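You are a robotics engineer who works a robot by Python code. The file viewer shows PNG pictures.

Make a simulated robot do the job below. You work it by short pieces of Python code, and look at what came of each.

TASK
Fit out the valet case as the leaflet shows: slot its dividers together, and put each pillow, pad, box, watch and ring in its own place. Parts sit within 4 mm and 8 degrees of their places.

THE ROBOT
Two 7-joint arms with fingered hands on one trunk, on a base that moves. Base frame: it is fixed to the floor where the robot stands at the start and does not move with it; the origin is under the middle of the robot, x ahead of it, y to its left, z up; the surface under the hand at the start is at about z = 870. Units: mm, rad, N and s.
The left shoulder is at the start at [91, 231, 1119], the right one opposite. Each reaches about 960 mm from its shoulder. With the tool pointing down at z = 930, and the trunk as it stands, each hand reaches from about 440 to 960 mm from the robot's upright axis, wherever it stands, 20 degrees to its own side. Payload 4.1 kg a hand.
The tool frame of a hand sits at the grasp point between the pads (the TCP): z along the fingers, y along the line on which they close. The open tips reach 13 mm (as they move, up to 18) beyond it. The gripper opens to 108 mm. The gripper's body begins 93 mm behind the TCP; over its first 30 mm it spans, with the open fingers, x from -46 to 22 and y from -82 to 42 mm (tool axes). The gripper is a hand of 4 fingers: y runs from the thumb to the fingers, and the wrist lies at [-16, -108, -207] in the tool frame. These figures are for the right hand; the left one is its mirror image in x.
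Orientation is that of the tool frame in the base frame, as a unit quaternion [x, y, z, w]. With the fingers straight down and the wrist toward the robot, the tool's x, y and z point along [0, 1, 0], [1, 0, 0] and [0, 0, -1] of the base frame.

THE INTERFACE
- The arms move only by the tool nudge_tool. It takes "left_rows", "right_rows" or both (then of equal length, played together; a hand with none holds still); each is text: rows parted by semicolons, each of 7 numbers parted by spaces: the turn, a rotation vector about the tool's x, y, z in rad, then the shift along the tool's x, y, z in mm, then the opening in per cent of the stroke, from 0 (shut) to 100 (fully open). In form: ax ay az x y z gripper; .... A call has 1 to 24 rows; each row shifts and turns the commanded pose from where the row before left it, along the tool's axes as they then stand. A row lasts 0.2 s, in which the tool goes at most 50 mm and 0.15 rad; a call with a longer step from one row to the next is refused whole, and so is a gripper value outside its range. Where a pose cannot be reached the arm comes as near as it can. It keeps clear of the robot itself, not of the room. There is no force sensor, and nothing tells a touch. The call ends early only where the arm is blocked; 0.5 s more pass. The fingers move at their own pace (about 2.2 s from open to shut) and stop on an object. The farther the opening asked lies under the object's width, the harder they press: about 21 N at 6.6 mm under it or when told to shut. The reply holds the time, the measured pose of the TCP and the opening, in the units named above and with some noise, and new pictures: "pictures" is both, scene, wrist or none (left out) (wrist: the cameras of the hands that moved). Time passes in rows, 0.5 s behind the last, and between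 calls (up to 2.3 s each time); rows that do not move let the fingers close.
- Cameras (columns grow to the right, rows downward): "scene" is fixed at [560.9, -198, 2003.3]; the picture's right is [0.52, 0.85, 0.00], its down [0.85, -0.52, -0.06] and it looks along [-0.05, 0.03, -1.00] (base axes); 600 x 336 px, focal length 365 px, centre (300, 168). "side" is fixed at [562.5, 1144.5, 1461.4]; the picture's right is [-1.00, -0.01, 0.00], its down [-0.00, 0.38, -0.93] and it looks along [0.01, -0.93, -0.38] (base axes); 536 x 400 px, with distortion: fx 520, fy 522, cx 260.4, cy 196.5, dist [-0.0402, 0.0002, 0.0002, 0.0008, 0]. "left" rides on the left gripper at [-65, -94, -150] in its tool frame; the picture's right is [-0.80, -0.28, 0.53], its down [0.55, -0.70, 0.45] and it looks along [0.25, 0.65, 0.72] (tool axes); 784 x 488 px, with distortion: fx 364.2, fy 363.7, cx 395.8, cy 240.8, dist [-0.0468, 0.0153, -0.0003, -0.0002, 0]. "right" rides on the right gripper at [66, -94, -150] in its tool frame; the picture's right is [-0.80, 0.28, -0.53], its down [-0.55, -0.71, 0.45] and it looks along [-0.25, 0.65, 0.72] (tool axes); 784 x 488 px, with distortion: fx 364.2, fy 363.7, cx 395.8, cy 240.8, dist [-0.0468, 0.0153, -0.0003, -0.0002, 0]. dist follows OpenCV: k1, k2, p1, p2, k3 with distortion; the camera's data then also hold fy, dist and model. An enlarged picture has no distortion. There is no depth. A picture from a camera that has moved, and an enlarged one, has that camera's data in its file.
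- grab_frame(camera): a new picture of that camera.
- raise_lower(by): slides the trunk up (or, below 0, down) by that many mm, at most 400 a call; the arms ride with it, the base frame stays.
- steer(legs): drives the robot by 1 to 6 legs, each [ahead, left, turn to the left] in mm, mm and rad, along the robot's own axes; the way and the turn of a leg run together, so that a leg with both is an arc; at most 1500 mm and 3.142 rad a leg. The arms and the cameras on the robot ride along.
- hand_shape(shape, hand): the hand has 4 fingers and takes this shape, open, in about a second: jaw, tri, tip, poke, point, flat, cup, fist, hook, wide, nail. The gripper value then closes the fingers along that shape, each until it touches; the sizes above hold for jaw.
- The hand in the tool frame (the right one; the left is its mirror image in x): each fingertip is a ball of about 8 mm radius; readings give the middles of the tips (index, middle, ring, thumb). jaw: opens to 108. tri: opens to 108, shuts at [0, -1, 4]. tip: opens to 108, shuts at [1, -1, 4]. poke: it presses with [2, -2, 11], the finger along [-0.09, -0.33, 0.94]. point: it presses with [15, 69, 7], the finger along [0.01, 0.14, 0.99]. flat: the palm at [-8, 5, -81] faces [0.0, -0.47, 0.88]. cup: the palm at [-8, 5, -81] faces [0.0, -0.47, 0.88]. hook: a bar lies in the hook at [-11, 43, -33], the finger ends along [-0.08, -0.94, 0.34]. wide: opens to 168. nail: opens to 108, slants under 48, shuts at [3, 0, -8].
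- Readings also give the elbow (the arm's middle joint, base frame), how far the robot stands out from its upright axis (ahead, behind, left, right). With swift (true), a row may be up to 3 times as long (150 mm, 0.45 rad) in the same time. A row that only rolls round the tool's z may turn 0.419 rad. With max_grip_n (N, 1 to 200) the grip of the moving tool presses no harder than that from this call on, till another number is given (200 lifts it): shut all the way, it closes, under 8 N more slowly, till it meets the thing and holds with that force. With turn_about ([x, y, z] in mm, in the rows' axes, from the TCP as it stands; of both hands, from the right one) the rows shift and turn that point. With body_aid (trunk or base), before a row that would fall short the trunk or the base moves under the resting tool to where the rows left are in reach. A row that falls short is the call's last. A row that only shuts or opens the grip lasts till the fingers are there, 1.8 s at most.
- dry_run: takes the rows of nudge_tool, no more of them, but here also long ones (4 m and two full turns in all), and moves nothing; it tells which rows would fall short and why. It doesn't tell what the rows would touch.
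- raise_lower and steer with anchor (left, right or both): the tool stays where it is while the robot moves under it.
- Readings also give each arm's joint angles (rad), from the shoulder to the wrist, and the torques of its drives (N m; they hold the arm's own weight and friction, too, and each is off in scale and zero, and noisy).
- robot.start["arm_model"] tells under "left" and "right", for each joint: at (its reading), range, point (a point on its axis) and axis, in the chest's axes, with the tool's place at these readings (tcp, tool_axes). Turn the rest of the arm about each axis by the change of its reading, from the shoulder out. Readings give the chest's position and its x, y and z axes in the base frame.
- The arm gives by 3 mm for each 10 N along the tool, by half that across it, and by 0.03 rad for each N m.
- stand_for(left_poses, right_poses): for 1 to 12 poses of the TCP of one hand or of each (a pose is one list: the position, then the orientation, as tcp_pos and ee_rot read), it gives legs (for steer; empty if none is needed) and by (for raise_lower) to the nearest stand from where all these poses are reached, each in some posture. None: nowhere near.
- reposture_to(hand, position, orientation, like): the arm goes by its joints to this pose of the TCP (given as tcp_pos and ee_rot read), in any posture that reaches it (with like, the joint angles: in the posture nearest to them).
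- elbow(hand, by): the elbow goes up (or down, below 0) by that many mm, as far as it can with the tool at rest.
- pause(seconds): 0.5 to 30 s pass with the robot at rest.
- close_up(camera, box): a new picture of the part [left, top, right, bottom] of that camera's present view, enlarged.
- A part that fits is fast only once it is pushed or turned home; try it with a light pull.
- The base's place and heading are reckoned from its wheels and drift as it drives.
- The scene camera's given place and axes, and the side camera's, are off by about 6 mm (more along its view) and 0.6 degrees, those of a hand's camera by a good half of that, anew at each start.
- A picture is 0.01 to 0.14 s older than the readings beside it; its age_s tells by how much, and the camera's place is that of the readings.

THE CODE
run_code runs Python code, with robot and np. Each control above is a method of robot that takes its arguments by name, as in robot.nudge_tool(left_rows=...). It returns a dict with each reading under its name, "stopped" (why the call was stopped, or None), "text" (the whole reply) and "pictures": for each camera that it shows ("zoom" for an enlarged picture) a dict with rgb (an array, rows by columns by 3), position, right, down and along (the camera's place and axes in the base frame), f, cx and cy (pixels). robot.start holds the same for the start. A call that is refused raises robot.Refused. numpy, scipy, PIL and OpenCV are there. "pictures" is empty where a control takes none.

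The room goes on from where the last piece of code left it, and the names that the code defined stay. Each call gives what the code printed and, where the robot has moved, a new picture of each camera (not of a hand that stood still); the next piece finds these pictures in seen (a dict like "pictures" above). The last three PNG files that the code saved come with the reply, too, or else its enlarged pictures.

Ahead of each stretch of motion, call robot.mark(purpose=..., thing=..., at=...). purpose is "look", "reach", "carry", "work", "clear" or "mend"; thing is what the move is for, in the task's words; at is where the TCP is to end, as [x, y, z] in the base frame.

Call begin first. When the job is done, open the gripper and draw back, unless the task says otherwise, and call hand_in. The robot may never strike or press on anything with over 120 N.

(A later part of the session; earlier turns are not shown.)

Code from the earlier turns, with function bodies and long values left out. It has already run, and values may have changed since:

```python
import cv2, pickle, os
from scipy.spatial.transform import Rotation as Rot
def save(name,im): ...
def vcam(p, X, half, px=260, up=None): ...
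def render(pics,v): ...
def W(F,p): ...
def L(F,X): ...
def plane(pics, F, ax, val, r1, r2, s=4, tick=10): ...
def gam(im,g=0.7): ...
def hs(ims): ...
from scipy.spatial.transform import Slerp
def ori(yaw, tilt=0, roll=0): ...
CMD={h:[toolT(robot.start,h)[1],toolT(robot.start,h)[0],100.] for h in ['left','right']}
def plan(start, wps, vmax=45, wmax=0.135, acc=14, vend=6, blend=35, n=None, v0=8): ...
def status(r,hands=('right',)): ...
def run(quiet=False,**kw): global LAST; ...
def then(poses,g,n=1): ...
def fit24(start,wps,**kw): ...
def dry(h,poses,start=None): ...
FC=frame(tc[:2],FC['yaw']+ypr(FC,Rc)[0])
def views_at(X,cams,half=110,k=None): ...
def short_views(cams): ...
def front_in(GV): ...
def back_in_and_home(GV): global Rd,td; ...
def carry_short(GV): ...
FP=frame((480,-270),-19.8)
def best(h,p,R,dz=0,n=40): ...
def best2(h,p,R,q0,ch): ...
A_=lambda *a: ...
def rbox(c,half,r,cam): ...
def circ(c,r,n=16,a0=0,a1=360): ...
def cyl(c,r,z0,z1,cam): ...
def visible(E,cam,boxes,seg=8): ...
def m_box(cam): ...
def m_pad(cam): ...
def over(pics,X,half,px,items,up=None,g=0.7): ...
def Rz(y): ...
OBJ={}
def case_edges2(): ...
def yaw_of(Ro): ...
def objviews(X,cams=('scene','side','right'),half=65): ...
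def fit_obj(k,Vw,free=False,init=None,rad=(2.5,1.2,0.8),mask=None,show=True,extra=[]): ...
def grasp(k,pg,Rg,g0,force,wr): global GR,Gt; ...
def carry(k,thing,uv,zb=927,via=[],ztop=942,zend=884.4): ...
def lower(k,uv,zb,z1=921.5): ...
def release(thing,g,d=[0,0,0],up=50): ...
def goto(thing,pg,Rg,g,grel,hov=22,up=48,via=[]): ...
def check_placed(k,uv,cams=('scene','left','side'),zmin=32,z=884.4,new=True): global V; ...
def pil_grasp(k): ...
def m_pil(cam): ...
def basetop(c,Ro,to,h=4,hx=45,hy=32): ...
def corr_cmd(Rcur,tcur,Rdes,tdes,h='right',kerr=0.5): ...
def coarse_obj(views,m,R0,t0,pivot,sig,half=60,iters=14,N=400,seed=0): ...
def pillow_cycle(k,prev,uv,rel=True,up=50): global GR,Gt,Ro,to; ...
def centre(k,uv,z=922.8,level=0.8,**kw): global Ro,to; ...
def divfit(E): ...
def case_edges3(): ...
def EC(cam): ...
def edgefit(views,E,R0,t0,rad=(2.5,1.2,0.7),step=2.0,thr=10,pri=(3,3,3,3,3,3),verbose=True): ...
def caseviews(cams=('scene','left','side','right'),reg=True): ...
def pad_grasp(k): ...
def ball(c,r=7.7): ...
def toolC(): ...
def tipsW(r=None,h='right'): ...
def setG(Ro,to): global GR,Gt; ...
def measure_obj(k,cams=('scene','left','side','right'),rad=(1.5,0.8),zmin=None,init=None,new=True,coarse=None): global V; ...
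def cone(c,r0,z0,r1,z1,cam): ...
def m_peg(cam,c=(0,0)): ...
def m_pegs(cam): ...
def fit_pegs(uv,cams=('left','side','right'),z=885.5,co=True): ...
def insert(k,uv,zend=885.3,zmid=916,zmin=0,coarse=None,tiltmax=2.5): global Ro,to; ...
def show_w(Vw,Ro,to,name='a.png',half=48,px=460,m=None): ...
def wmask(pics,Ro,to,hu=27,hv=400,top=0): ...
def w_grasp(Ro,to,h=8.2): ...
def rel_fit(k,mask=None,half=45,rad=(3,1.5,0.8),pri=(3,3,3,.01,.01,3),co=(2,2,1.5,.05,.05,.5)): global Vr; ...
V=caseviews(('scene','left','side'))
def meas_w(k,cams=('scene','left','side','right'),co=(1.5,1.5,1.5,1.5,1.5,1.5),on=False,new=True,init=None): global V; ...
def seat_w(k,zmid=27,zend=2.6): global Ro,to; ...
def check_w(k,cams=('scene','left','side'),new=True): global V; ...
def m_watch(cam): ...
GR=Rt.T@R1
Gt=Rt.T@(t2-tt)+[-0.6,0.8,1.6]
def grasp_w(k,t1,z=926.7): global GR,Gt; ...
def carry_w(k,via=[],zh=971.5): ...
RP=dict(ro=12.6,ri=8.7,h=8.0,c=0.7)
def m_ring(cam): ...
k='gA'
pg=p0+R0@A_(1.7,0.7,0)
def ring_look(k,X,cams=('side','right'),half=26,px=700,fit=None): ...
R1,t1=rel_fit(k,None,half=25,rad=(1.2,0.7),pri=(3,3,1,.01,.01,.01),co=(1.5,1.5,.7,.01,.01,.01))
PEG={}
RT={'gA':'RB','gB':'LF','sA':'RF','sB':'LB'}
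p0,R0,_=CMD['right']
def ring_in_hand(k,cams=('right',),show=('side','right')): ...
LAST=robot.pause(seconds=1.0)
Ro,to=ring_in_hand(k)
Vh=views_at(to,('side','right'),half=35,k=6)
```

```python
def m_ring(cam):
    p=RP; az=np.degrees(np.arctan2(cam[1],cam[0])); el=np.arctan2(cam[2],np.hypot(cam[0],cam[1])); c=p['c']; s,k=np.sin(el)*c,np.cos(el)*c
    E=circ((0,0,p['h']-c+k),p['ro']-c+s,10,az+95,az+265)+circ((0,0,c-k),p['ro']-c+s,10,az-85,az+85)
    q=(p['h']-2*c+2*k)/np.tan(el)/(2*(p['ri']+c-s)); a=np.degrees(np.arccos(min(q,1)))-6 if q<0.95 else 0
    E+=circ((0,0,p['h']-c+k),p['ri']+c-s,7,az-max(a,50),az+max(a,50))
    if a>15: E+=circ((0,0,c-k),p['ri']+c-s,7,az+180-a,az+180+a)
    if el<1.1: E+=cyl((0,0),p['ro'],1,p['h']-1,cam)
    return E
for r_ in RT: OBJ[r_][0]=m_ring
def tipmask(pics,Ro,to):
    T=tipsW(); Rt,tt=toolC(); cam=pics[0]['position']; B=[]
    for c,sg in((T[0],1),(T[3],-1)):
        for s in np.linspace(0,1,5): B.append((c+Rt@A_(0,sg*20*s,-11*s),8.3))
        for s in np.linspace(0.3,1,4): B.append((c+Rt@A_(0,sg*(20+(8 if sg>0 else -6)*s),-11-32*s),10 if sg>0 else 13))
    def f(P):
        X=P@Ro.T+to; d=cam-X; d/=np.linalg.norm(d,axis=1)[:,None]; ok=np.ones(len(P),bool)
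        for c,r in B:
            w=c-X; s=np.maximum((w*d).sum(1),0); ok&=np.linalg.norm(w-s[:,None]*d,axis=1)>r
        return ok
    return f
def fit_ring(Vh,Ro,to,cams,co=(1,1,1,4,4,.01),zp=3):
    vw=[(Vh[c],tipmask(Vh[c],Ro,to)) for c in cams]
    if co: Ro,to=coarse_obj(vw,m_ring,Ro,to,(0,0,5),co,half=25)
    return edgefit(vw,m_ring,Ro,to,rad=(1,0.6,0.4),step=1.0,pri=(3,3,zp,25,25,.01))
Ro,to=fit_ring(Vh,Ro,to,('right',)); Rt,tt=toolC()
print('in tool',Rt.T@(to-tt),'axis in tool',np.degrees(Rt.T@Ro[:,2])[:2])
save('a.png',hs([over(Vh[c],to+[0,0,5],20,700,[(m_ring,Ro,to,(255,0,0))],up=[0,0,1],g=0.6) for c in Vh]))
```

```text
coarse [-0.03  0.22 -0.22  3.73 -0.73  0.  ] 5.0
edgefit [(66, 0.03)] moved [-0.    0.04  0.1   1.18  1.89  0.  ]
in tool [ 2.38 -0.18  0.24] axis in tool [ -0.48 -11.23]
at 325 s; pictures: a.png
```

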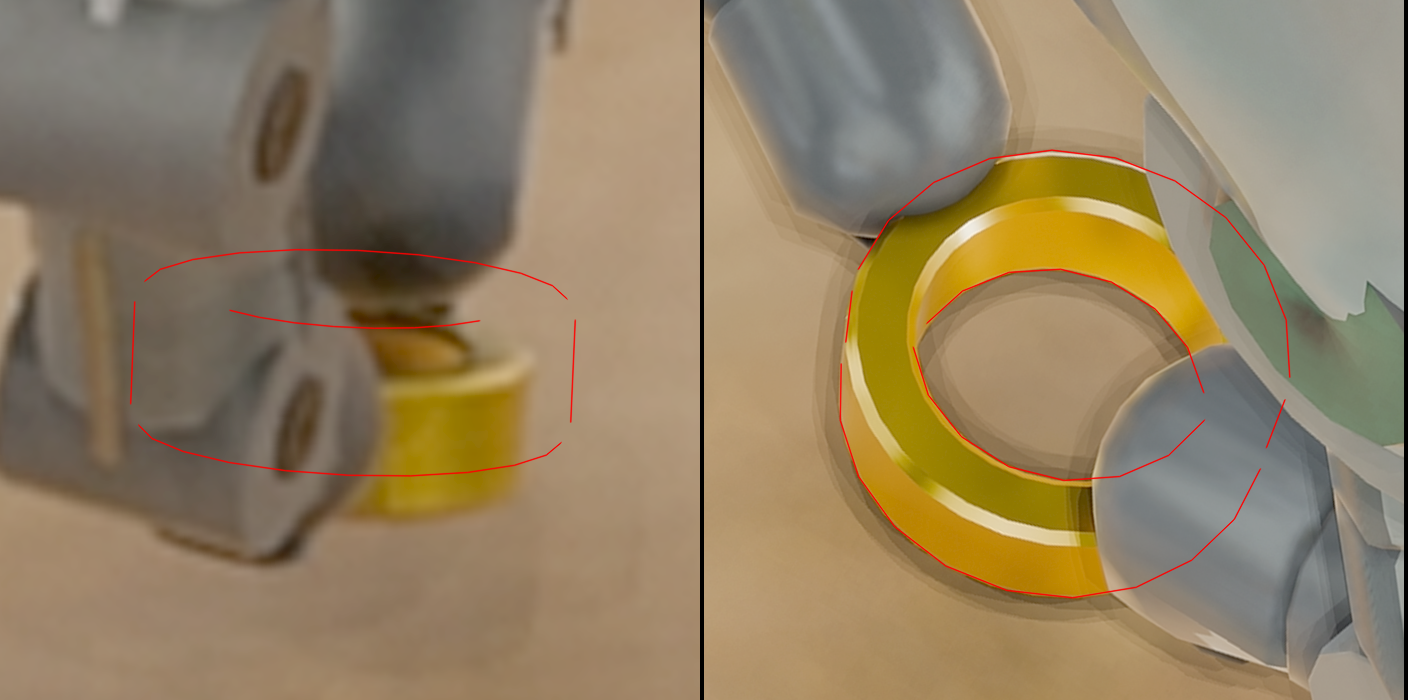

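```python
setG(Ro,to); Gt=Gt+A_(-0.8,1.2,2.2)
def level(R,GR,f=1.0):
    a=R@GR[:,2]; w=np.cross(a,[0,0,1.]); s=np.linalg.norm(w); return Rot.from_rotvec(w/max(s,1e-9)*np.arcsin(s)*f).as_matrix()@R
def carry_r(k,yaw=68,via=[],zt=953,zh=940.5,up=None,v=32):
    pk=PEG[RT[k]]; RH=level(ori(yaw),GR); pH=np.r_[pk[:2],zh]-RH@Gt; p0,R0,_=CMD['right']
    robot.mark(purpose='carry',thing='ring',at=(pH+[0,0,917-zh]).tolist())
    pr=plan(CMD['right'],[(np.r_[p0[:2],up or pH[2]+zt-zh+3],R0,0,14)]+via+[(pH+[0,0,zt-zh],RH,0,v),(pH,RH,0,7)],acc=5,vend=2,v0=4,blend=[40]+[50]*len(via)+[12])
    d=dry('right',pr); print(len(pr),d); assert 'every row' in d
    run(right=pr)
def meas_r(k,cams=('left','side','right'),co=(1.3,1.3,1.3,3,3,.01),new=True,init=None):
    global V
    if new: V=caseviews(cams)
    Rt,tt=toolC(); Ro,to=init or (Rt@GR,tt+Rt@Gt); pk=PEG[RT[k]]
    Ro,to=fit_ring(V,Ro,to,cams,co); setG(Ro,to)
    print(k,'from peg',(to-pk*[1,1,0])@FC['R'],'axis',np.degrees(Ro[:,2]@FC['R'])[:2],'in tool',Gt,np.degrees(GR[:2,2]),'arm err',(tt-CMD['right'][0])@FC['R'])
    save('a.png',hs([over(V[c],to+[0,0,0],30,560,[(m_ring,Ro,to,(255,0,0)),(m_peg,FC['R'],pk,(0,255,0))],up=[0,0,1],g=0.6) for c in cams])); return Ro,to
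carry_r(k); Ro,to=meas_r(k)
```

```text
20 every row is in reach
right t 329.7 tcp [573.5  41.7 943.5] err [-1.68 -1.68  0.39] rot err deg [0.22 0.25 0.19] w 20.8 stopped None
   tips [[2.4, 19.0, -9.1], [-9.9, -2.8, -58.1], [-26.8, -5.9, -66.6], [0.5, -18.5, -8.3]] q [0.913, 0.447, -1.134, 1.754, 0.929, -1.197, 0.175] elbow [399.3, -327.7, 1157.2] tau [19.36, 2.12, 9.4, 5.98, -1.04, 0.89, -0.01] chest z 1353.1
left edgefit [(1115, 0.1)] moved [ 0.28 -0.64  0.53 -0.12 -0.33  0.12]
right edgefit [(636, 0.07)] moved [-0.6   0.25  1.5   0.01  0.06  0.  ]
coarse [ 0.19  0.15 -0.36 -0.63 -1.86  0.  ] 10.9
edgefit [(52, 0.08), (45, 0.14), (75, 0.07)] moved [ 0.1  -0.05 -0.04 -0.56  2.07  0.  ]
gA from peg [  0.12  -1.04 940.36] axis [-0.47  1.06] in tool [1.12 1.2  2.82] [ 0.42 -9.94] arm err [-0.31 -1.15  0.24]
at 330 s; pictures: scene, right, side, a.png
```

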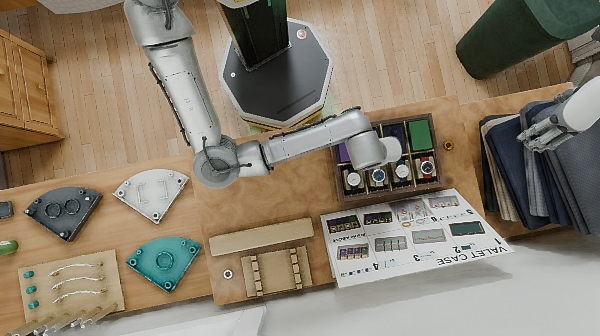

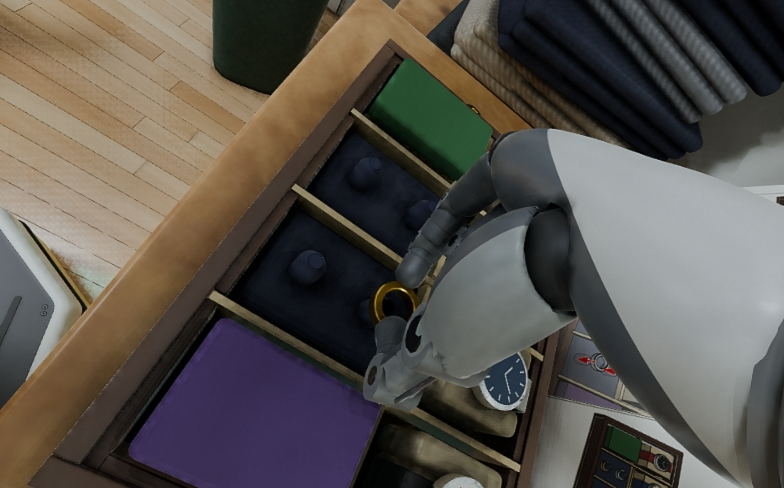

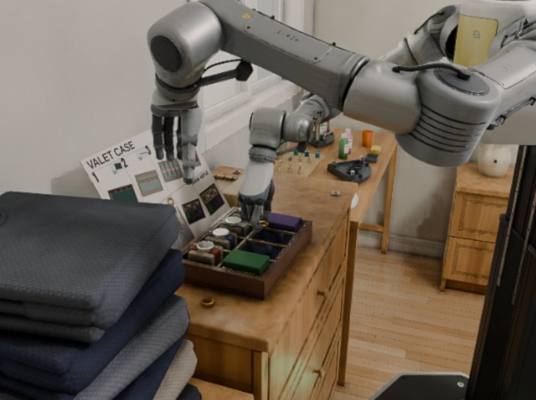

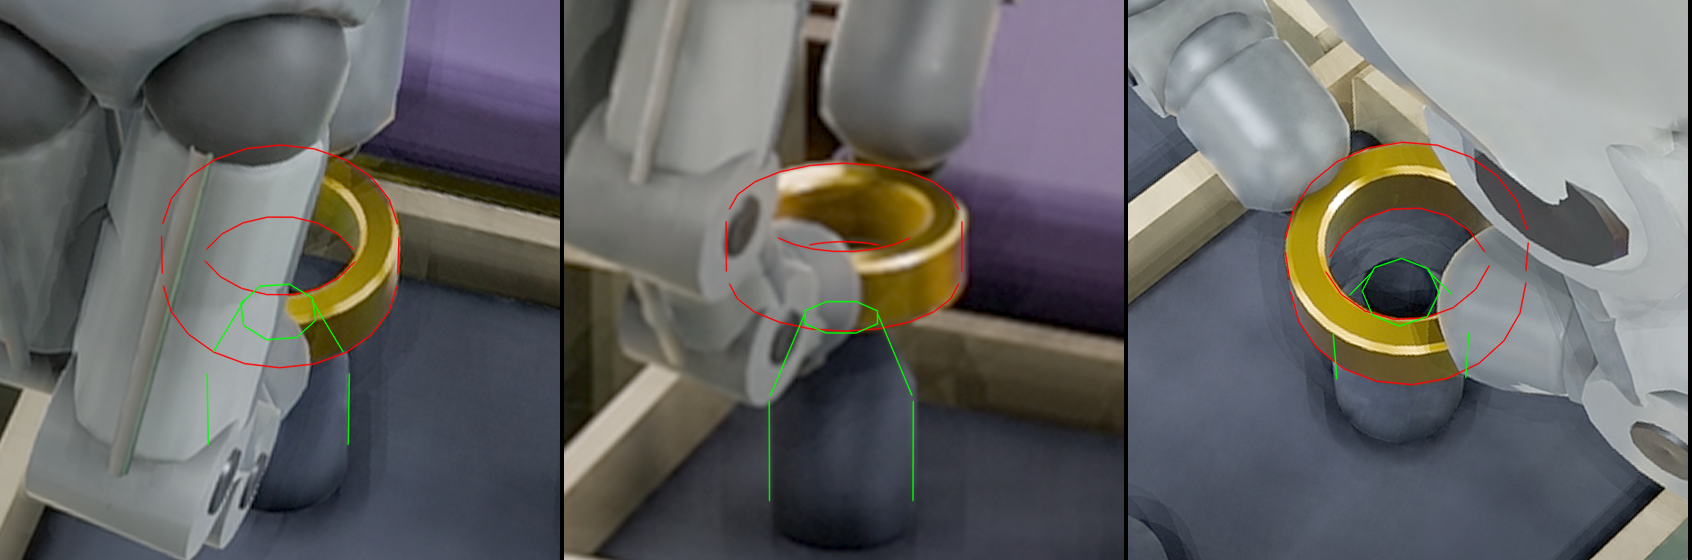

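```python
def seat_r(k,zend=917.5):
    global Ro,to
    pk=PEG[RT[k]]; p0,R0,_=CMD['right']; d=(pk-to)*[1,1,0]*0.85
    run(right=plan(CMD['right'],[(p0+d+[0,0,-4],R0,0,4),(p0+d+[0,0,zend-to[2]],R0,0,4)],acc=3,vend=1.5,v0=2,blend=2))
    Ro,to=meas_r(k)
seat_r(k)
```

```text
right t 331.4 tcp [575.1  42.9 920.7] err [-0.32 -1.34  0.44] rot err deg [0.23 0.26 0.32] w 20.8 stopped None
   tips [[2.4, 19.0, -9.1], [-9.9, -2.8, -58.1], [-26.8, -5.9, -66.6], [0.5, -18.5, -8.3]] q [0.89, 0.429, -1.152, 1.709, 0.906, -1.161, 0.152] elbow [396.2, -324.3, 1142.0] tau [19.75, 2.29, 9.45, 5.72, -1.04, 0.95, 0.05] chest z 1353.1
left edgefit [(1064, 0.11)] moved [ 0.34 -0.5   0.5  -0.1  -0.34  0.12]
right edgefit [(524, 0.06)] moved [-0.63  0.18  0.98 -0.11  0.07 -0.09]
coarse [-0.06 -0.   -0.24  1.92  2.9   0.  ] 7.5
edgefit [(40, 0.06), (29, 0.15), (62, 0.07)] moved [ 0.14 -0.12  0.68 -4.29 -3.27  0.  ]
gA from peg [  0.46  -0.44 917.31] axis [-0.18  0.92] in tool [1.27 1.2  2.36] [  0.11 -10.17] arm err [ 0.27 -1.53 -0.4 ]
at 331 s; pictures: scene, right, side, a.png
```

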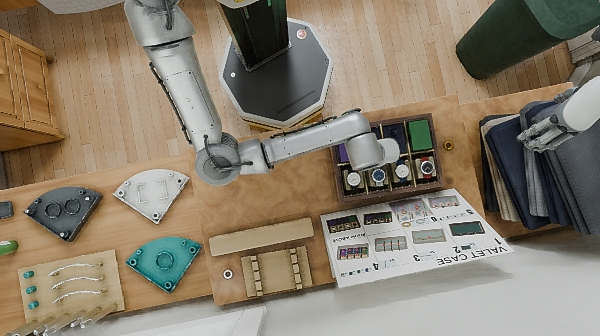

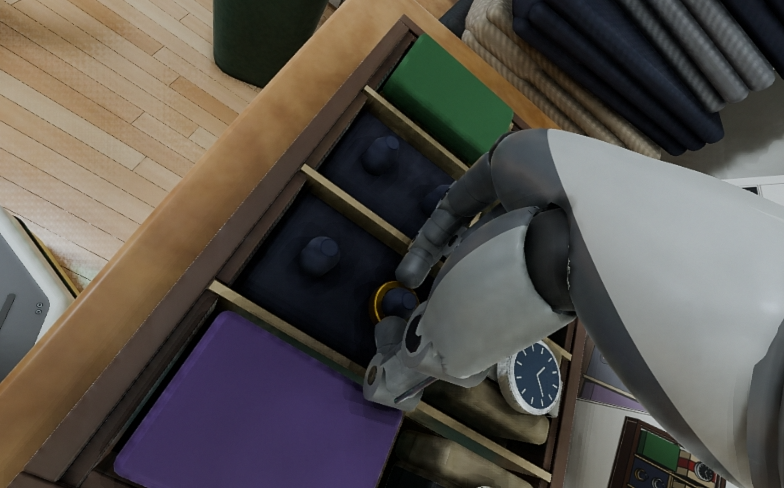

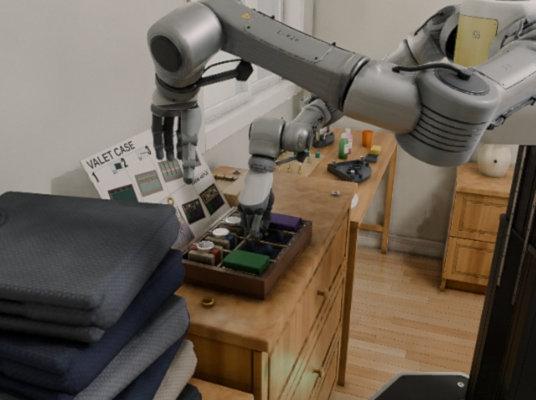

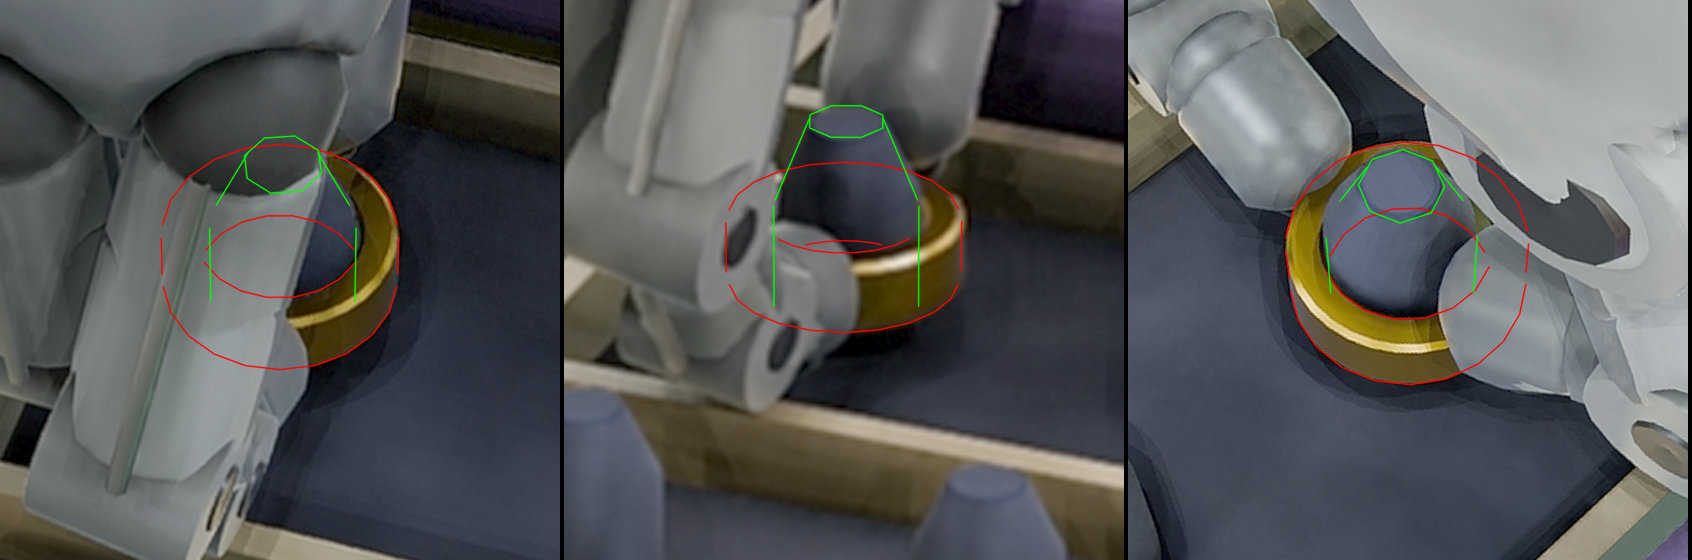

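```python
def goto_r(k,yaw,via=[],up=42,zt=965,hov=24):
    g=OBJ[k][2]; Rg=ori(yaw); p0,R0,_=CMD['right']; ph=g+[0,0,hov]-Rg@[1.5,-0.5,0]
    robot.mark(purpose='reach',thing='ring',at=[ph[0],ph[1],873])
    pr=fit24(CMD['right'],[(p0+[0,0,up],R0,30,20)]+via+[(np.r_[ph[:2],zt],Rg,33,42),(ph,Rg,33,14)],acc=9,vend=2,v0=5,blend=[18]+[50]*len(via)+[30])
    d=dry('right',pr+[[ph-[0,0,hov-1],Rg,33]]); print(len(pr),d); assert 'every row' in d
    run(right=pr)
def check_r(k,cams=('scene','left','side'),new=True):
    global V
    if new: V=caseviews(cams)
    pk=PEG[RT[k]]; Ro,to=FC['R'],pk+[0,0,28.7]
    def mk(c):
        cam=V[c][0]['position']
        def f(P):
            X=P+[0,0,28.7]; d=(cam-pk)@FC['R']-X; d/=np.linalg.norm(d,axis=1)[:,None]; ok=np.hypot(P[:,0],P[:,1])>10
            for s in np.arange(1,40,1.5):
                Y=X+s*d; ok&=~((np.hypot(Y[:,0],Y[:,1])<np.interp(Y[:,2],[42,52],[8.3,4.6]))&(Y[:,2]<52.5))
            return ok
        return f
    Ro,to=edgefit([(V[c],mk(c)) for c in cams],m_ring,Ro,to,rad=(1.5,0.8),step=1.0,pri=(3,3,3,1,1,.01))
    print('PLACED',k,'from peg',(to-pk)@FC['R'],'axis',np.degrees(Ro[:,2]@FC['R'])[:2])
    save('b.png',hs([over(V[c],to+[0,0,8],26,440,[(m_ring,Ro,to,(255,0,0))],up=FC['R'][:,0] if c=='scene' else [0,0,1],g=0.6) for c in cams]))
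release('ring',30)
k='sA'; goto_r(k,70,via=[(W(FC,[-45,-200,968]),ori(69),33,42)],zt=935)
check_r('gA')
R1,t1=rel_fit(k,None,half=25,rad=(1.0,0.6),pri=(3,3,1,.01,.01,.01),co=(1.5,1.5,.7,.01,.01,.01))
```

```text
19 every row is in reach
right t 337.4 tcp [ 353.3 -331.2  892.2] err [-1.36 -1.49 -2.8 ] rot err deg [0.13 0.09 0.19] w 35.7 stopped None
   tips [[1.5, 25.8, -7.1], [-10.6, -4.0, -51.3], [-27.4, -8.5, -60.4], [-0.2, -26.2, -8.4]] q [0.147, 1.489, -0.981, 2.3, 1.189, -0.428, -0.457] elbow [115.2, -617.9, 1298.0] tau [6.39, 13.81, 6.8, 6.02, -0.58, 0.84, 0.03] chest z 1353.3
case moved? [-0.03 -0.01] [0.]
left edgefit [(1203, 0.08)] moved [ 2.   -0.24  0.96 -0.17 -0.33  0.34]
edgefit [(58, 0.28), (53, 0.16), (37, 0.14)] moved [-0.13 -0.17 -0.5  -0.28  0.68  0.  ]
PLACED gA from peg [-0.06 -0.21 28.2 ] axis [0.3  0.29]
coarse [ 0.52 -0.76  0.87 -0.    0.   -0.01] 6.6
edgefit [(54, 0.05)] moved [-0.36 -0.09  0.53  0.    0.    0.  ]
shift [ 0.22 -0.97  1.4 ] [-0.01 -0.    0.  ] in tool [ 1.57 -0.06 20.03] arm err (tool) [-0.32 -1.4   2.58]
at 337 s; pictures: scene, right, side, b.png, a.png
```

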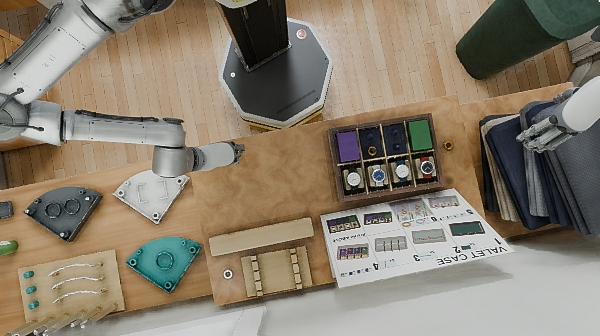

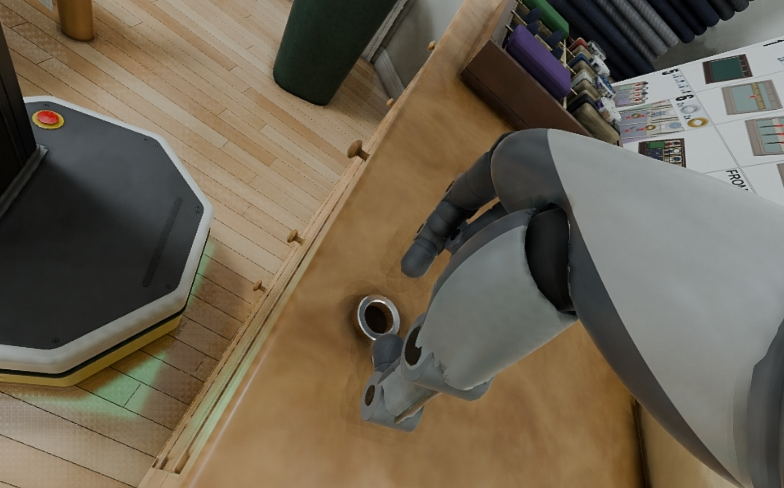

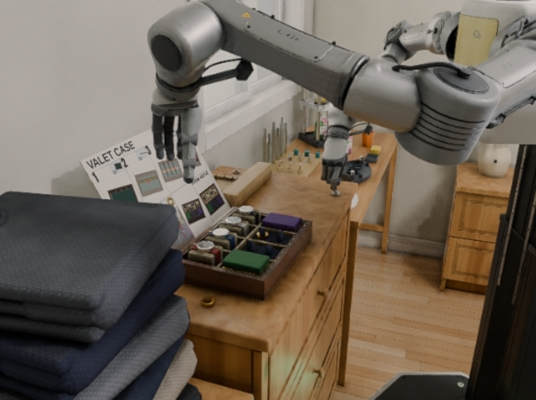

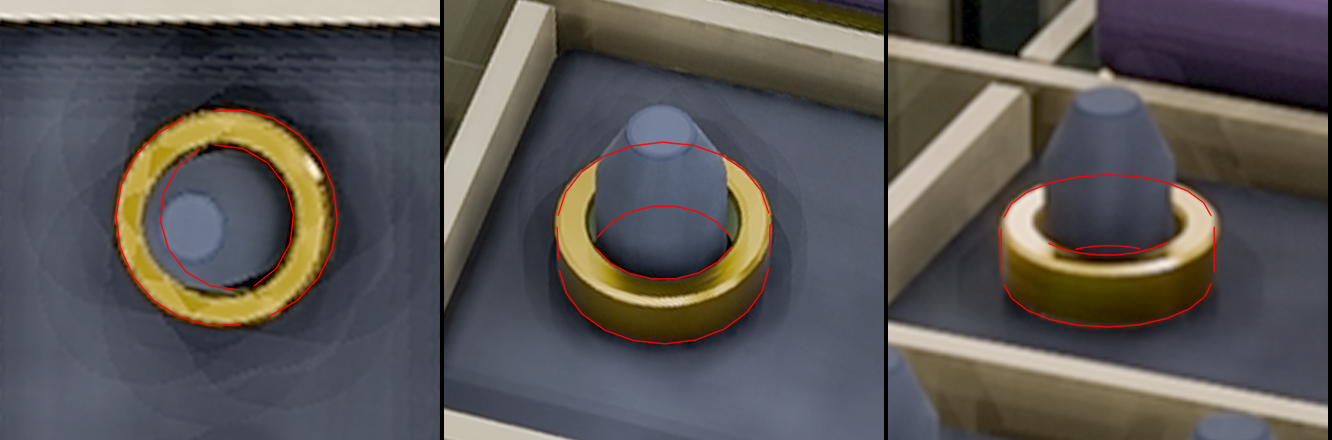

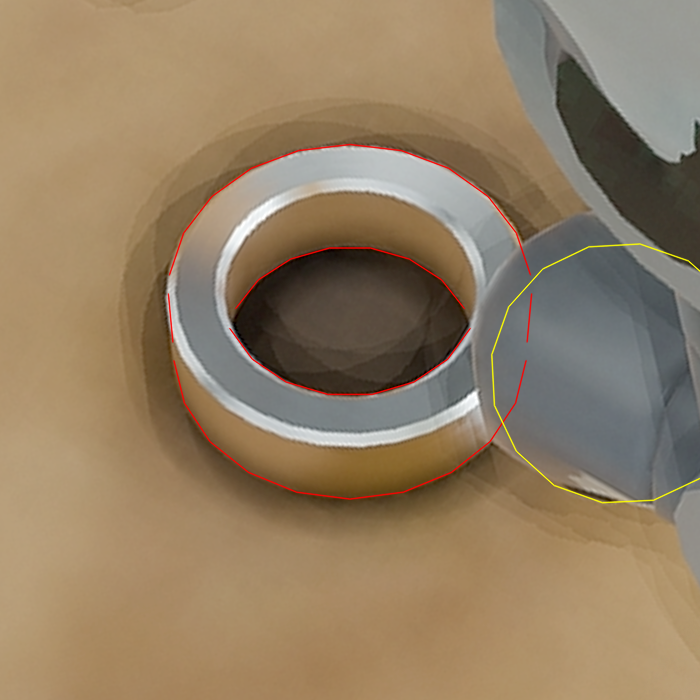

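```python
def pinch_r(k,t1):
    Rt,tt=toolC(); it=Rt.T@(t1-tt); p0,R0,_=CMD['right']
    pg=p0+R0@A_(0.8*(it[0]-1.5),0.8*(it[1]+0.6),0); pg[2]=0.5*(p0[2]-it[2]-0.8)+0.5*872.3; print('pg',pg)
    r=run(right=then(plan(CMD['right'],[(pg,R0,33,9)],acc=4,vend=1.5,v0=4),0),max_grip_n=5)
    sv=OBJ[k][2].copy(); OBJ[k][2]=t1.copy()
    R1,t2=rel_fit(k,tipmask,half=25,rad=(1.0,0.6),pri=(3,3,1,.01,.01,.01),co=(1.5,1.5,.7,.01,.01,.01)); OBJ[k][2]=sv
    setG(R1,t2); return r['right_grip_width']
def lift_r(k):
    global Ro,to
    p0,R0,_=CMD['right']; robot.mark(purpose='carry',thing='ring',at=[*PEG[RT[k]][:2],920])
    run(right=[[p0+[0,0,z],R0,0] for z in(3,9,16)])
    Rt,tt=toolC(); Ro,to=Rt@GR,tt+Rt@Gt; Vh=views_at(to,('side','right'),half=35,k=6)
    Ro,to=fit_ring(Vh,Ro,to,('right',),co=(1,1,1,7,7,.01)); Ro,to=fit_ring(Vh,Ro,to,('right',),co=(.6,.6,.6,3,3,.01)); setG(Ro,to)
    print('in tool',Gt,'axis in tool',np.degrees(GR[:2,2]))
    save('a.png',hs([over(Vh[c],to+[0,0,5],22,600,[(m_ring,Ro,to,(255,0,0))],up=[0,0,1],g=0.6) for c in Vh]))
w=pinch_r(k,t1)
if 17<w<23: lift_r(k)
```

```text
pg [ 354.76 -329.29  873.24]
right t 339.9 tcp [ 354.6 -329.2  872.7] err [-0.16  0.09 -0.54] rot err deg [0.13 0.09 0.19] w 20.1 stopped None
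   tips [[1.5, 17.3, -7.4], [-9.4, -4.5, -54.7], [-27.5, -8.4, -63.0], [0.7, -19.7, -9.4]] q [0.143, 1.442, -0.997, 2.253, 1.173, -0.426, -0.475] elbow [115.6, -613.4, 1282.2] tau [6.02, 14.83, 6.52, 5.79, -0.53, 0.82, 0.08] chest z 1353.3
coarse [-1.18 -0.24 -0.59 -0.    0.   -0.  ] 5.4
edgefit [(38, 0.06)] moved [ 0.17  0.18 -0.27  0.    0.    0.  ]
shift [-1.08 -0.02 -0.86] [-0. -0.  0.] in tool [ 2.58 -0.48 -0.48] arm err (tool) [-0.27 -1.42  2.19]
right t 340.9 tcp [ 354.4 -330.2  886.7] err [-0.36 -0.91 -2.54] rot err deg [0.13 0.09 0.19] w 19.7 stopped None
   tips [[2.0, 17.1, -8.2], [-8.8, -3.0, -62.2], [-26.6, -5.3, -69.9], [0.8, -17.6, -9.4]] q [0.148, 1.477, -0.984, 2.288, 1.183, -0.429, -0.459] elbow [116.9, -615.1, 1295.1] tau [6.87, 14.34, 6.66, 5.1, -0.57, 0.82, -0.01] chest z 1353.3
coarse [-0.65 -0.97 -0.6  11.92 -4.29  0.  ] 4.5
edgefit [(65, 0.04)] moved [-0.08 -0.11  0.25  0.3   1.22  0.  ]
coarse [-0.16  0.05 -0.13  0.06 -1.89 -0.  ] 4.6
edgefit [(70, 0.04)] moved [-0.08 -0.12  0.19  1.05  3.25  0.  ]
in tool [ 2.92 -0.61 -0.32] axis in tool [  3.75 -11.78]
at 341 s; pictures: scene, right, side, a.png
```

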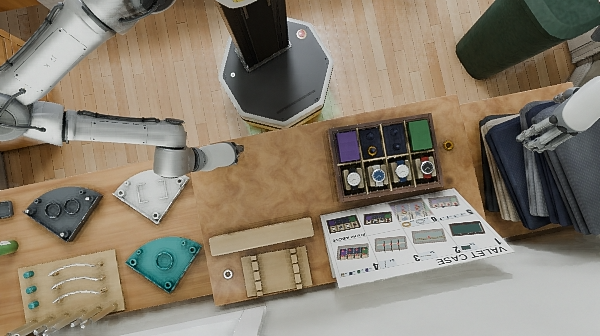

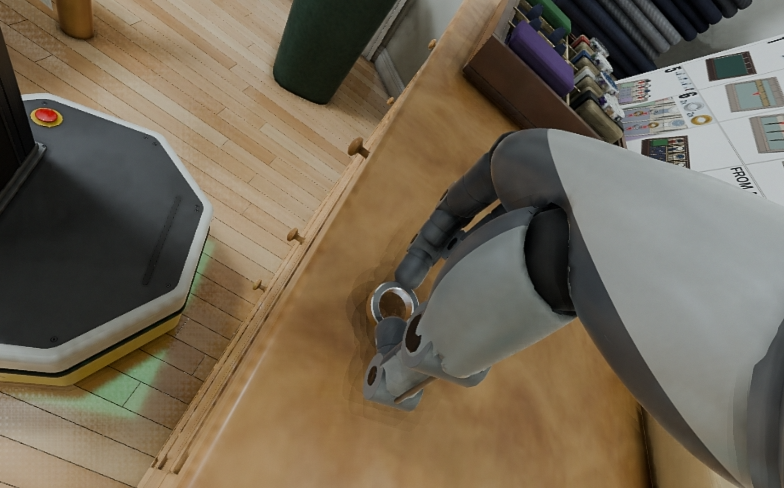

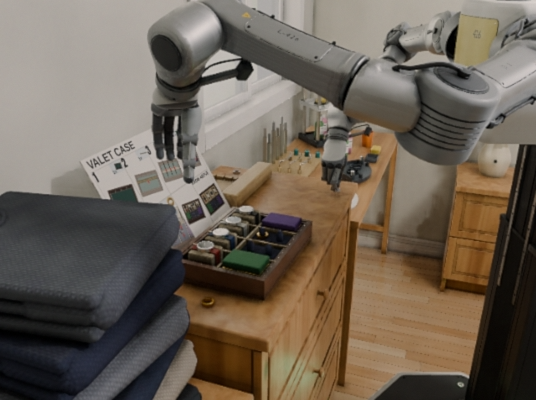

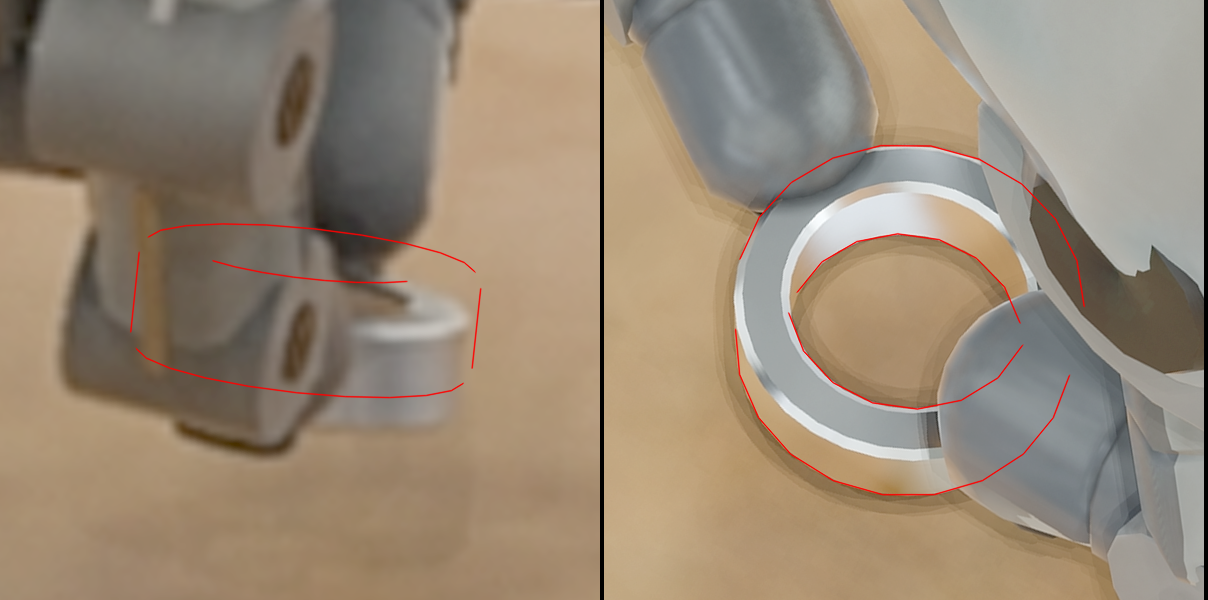

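```python
Gt=Gt+A_(-1.2,1.4,2.4); GR=Slerp([0,1],Rot.from_matrix([GR,np.diag([1,-1,-1.])@(np.diag([1,-1,-1.])@GR)]))(0).as_matrix()
carry_r(k,v=36); Ro,to=meas_r(k)
```

```text
24 every row is in reach
right t 346.9 tcp [534.   59.8 941.9] err [-0.76 -0.2  -0.68] rot err deg [ 0.16  0.07 -0.05] w 17.5 stopped None
   tips [[2.1, 17.1, -6.7], [-8.8, -3.0, -62.2], [-26.6, -5.3, -69.9], [0.8, -17.6, -9.4]] q [0.881, 0.422, -1.134, 1.817, 0.932, -1.243, 0.253] elbow [393.4, -321.9, 1142.9] tau [18.48, 2.22, 9.0, 6.55, -0.86, 0.73, -0.1] chest z 1353.2
left edgefit [(1096, 0.09)] moved [ 0.53  0.43  0.66 -0.08 -0.12  0.29]
right edgefit [(531, 0.08)] moved [-0.97  0.87  2.32 -0.2   0.08  0.19]
coarse [ 0.33 -0.45 -2.09 -1.29 -2.27  0.  ] 8.5
edgefit [(38, 0.12), (37, 0.13), (63, 0.07)] moved [ 0.07 -0.07 -0.03  0.65  1.02  0.  ]
sA from peg [ -0.02  -0.73 938.84] axis [-1.44  1.16] in tool [0.96 0.63 4.23] [  5.33 -10.61] arm err [-0.63 -0.12  0.45]
at 347 s; pictures: scene, right, side, a.png
```

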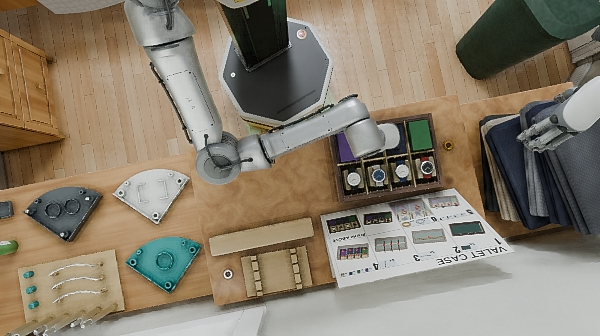

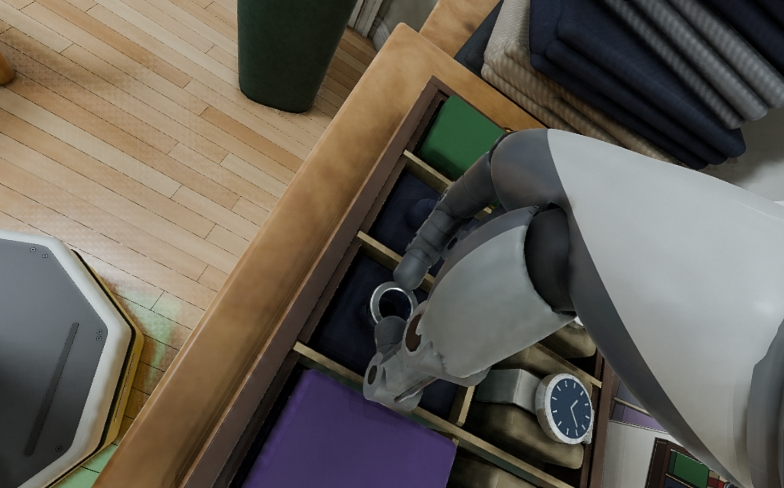

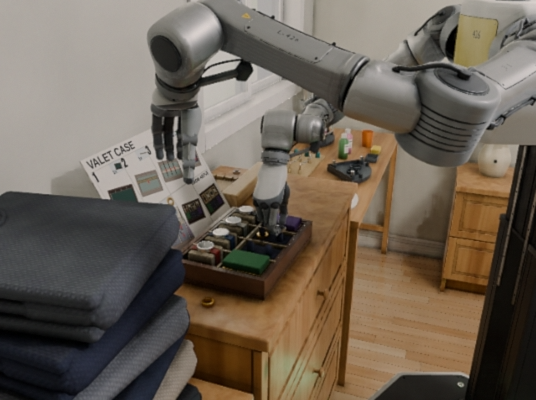

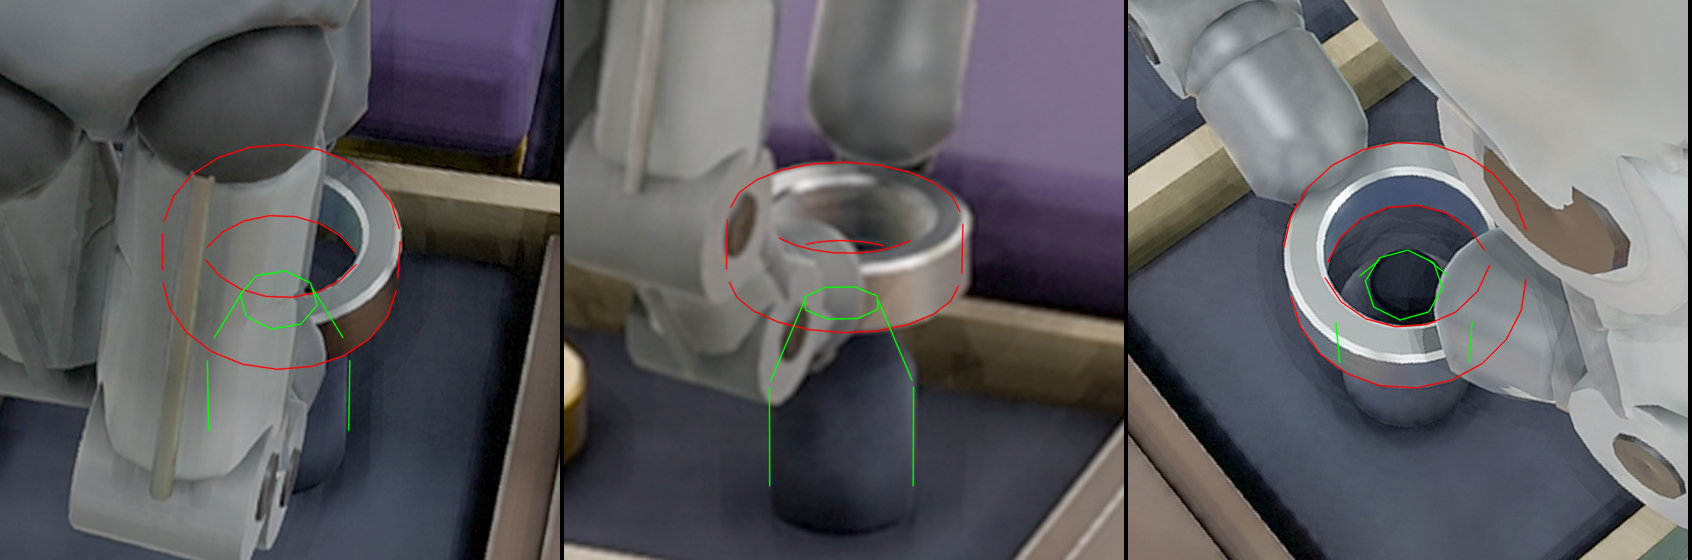

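```python
seat_r(k)
g=OBJ['sB'][2]; p0,R0,_=CMD['right']
for y in(40,55,70,85,100):
    R=ori(y); print(y,dry('right',[[p0+[0,0,45],R0,30],[np.r_[g[:2],975],R,33],[np.r_[g[:2],872],R,33]]))
Vs=views_at(W(FP,[255,-150,890]),('scene','side'),half=140)
save('b.png',gam(plane(Vs['scene'],FP,'z',875,(150,380),(-290,-30),3.5),0.7))
save('c.png',over(Vs['side'],g+[0,0,20],90,800,[],up=[0,0,1]))
```

```text
right t 348.6 tcp [534.2  60.1 922.3] err [-0.81 -0.47  1.06] rot err deg [ 0.16  0.07 -0.05] w 18.8 stopped None
   tips [[2.1, 17.1, -6.7], [-8.8, -3.0, -62.2], [-26.6, -5.3, -69.9], [0.8, -17.6, -9.4]] q [0.86, 0.408, -1.152, 1.778, 0.911, -1.211, 0.234] elbow [385.8, -322.3, 1132.6] tau [18.37, 1.62, 8.51, 7.04, -0.98, 0.79, -0.02] chest z 1353.2
left edgefit [(1066, 0.1)] moved [ 0.53  0.38  0.66 -0.07 -0.12  0.3 ]
right edgefit [(471, 0.08)] moved [-0.95 -0.41  1.83 -0.16  0.04  0.04]
coarse [-0.72  0.97  0.87 -0.13 -1.24  0.  ] 6.4
edgefit [(38, 0.05), (41, 0.12), (45, 0.07)] moved [ 0.12 -0.1   0.1  -1.16 -0.3   0.  ]
sA from peg [  0.01   0.06 919.24] axis [-3.08  1.78] in tool [1.51 1.35 3.15] [ 6.97 -9.9 ] arm err [-0.13 -0.89  1.25]
40 every row is in reach
55 every row is in reach
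70 right hand would fall short: row 3 (row 3: the arm is stretched; short by 21.0 mm and 0.0 rad; the last pose is in reach with the trunk moved by -50.0 mm; with body_aid the robot looks for a place from which the rows are in reach)
85 right hand would fall short: row 3 (row 3: the arm is stretched; short by 99.0 mm and 0.0 rad; the last pose is in reach with the trunk moved by -100.0 mm; with body_aid the robot looks for a place from which the rows are in reach)
100 right hand would fall short: row 2, 3 (row 2: the arm is stretched; short by 26.0 mm and 0.017 rad; the last pose is in reach with the trunk moved by -200.0 mm; with body_aid the robot looks for a place from which the rows are in reach)
at 349 s; pictures: scene, right, side, a.png, b.png, c.png
```

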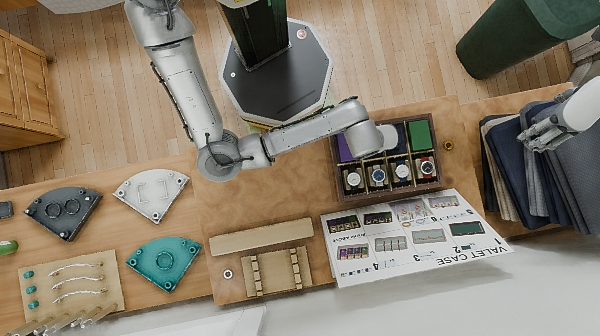

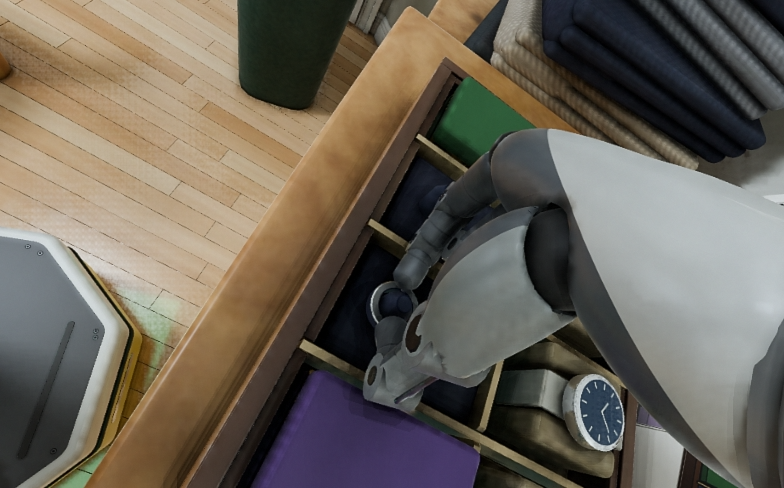

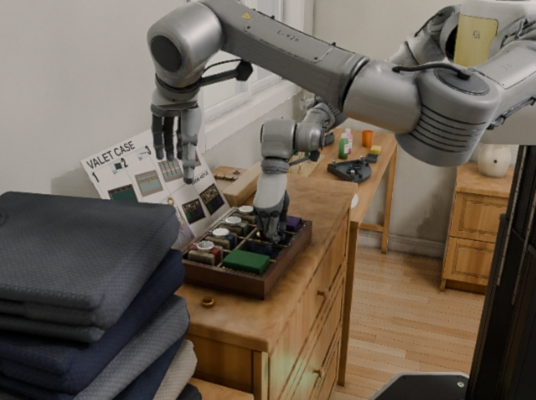

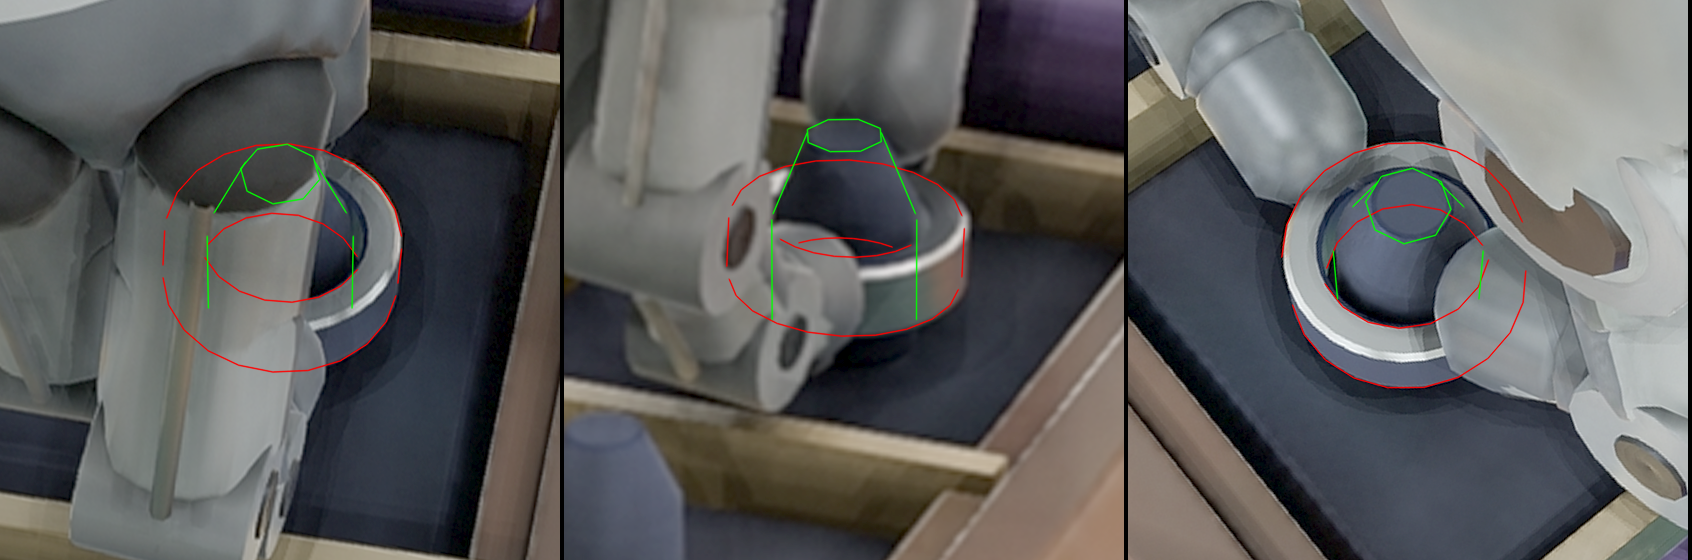

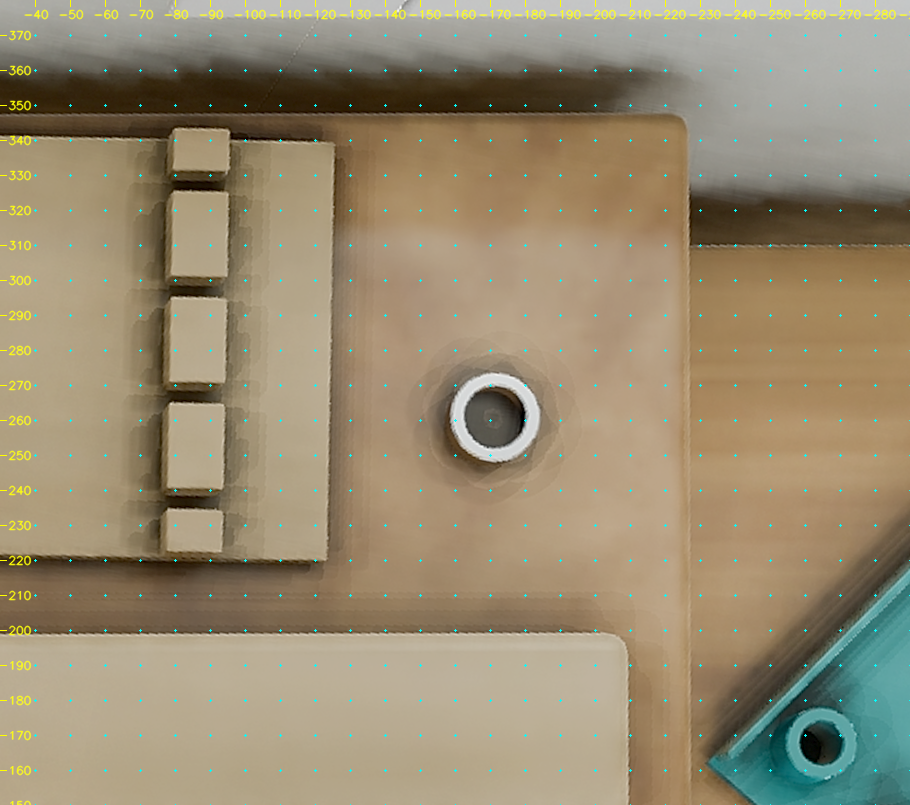

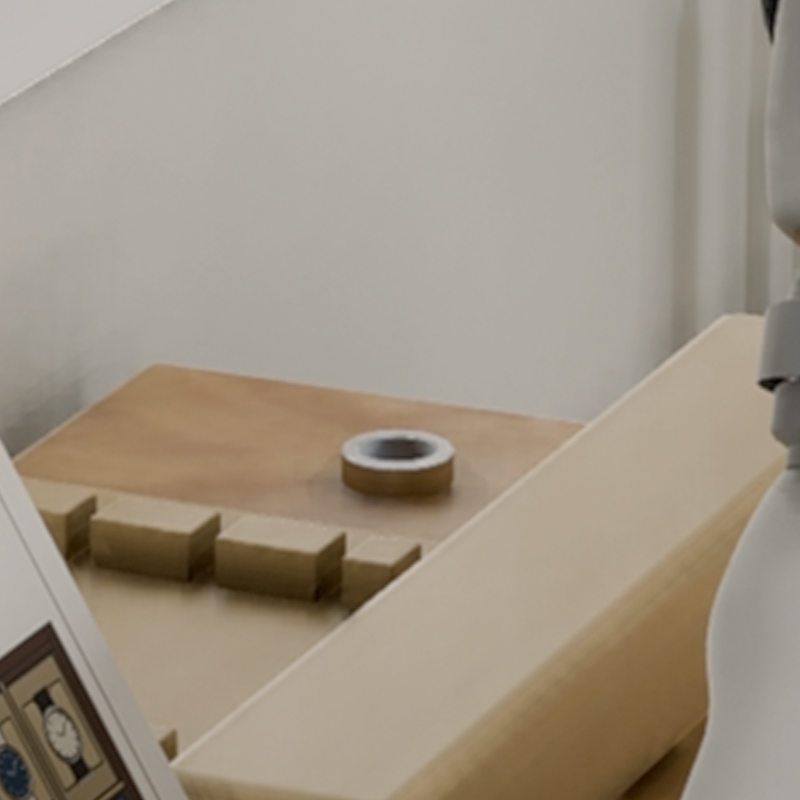

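```python
Rt,tt=toolC(); X=tt+Rt@A_(5,32,-14)
vl,vsd,vr=[vcam(V[c][0],X,24,600,[0,0,1]) for c in('left','side','right')]
ims=[gam(render(V[c],v),0.6) for c,v in(('left',vl),('side',vsd),('right',vr))]
for im in ims:
    for x in range(0,600,50):
        for y in range(0,600,50): cv2.drawMarker(im,(x,y),(0,255,255),cv2.MARKER_CROSS,3,1)
save('a.png',hs(ims)); print(L(FC,OBJ['boxG'][2]) if 'boxG' in OBJ else OBJ.keys())
```

```text
dict_keys(['purple', 'green', 'pad1', 'pad2', 'pil1', 'pil2', 'pil3', 'pil4', 'wB', 'wK', 'wR', 'wW', 'gB', 'gA', 'sA', 'sB'])
at 349 s; pictures: a.png
```

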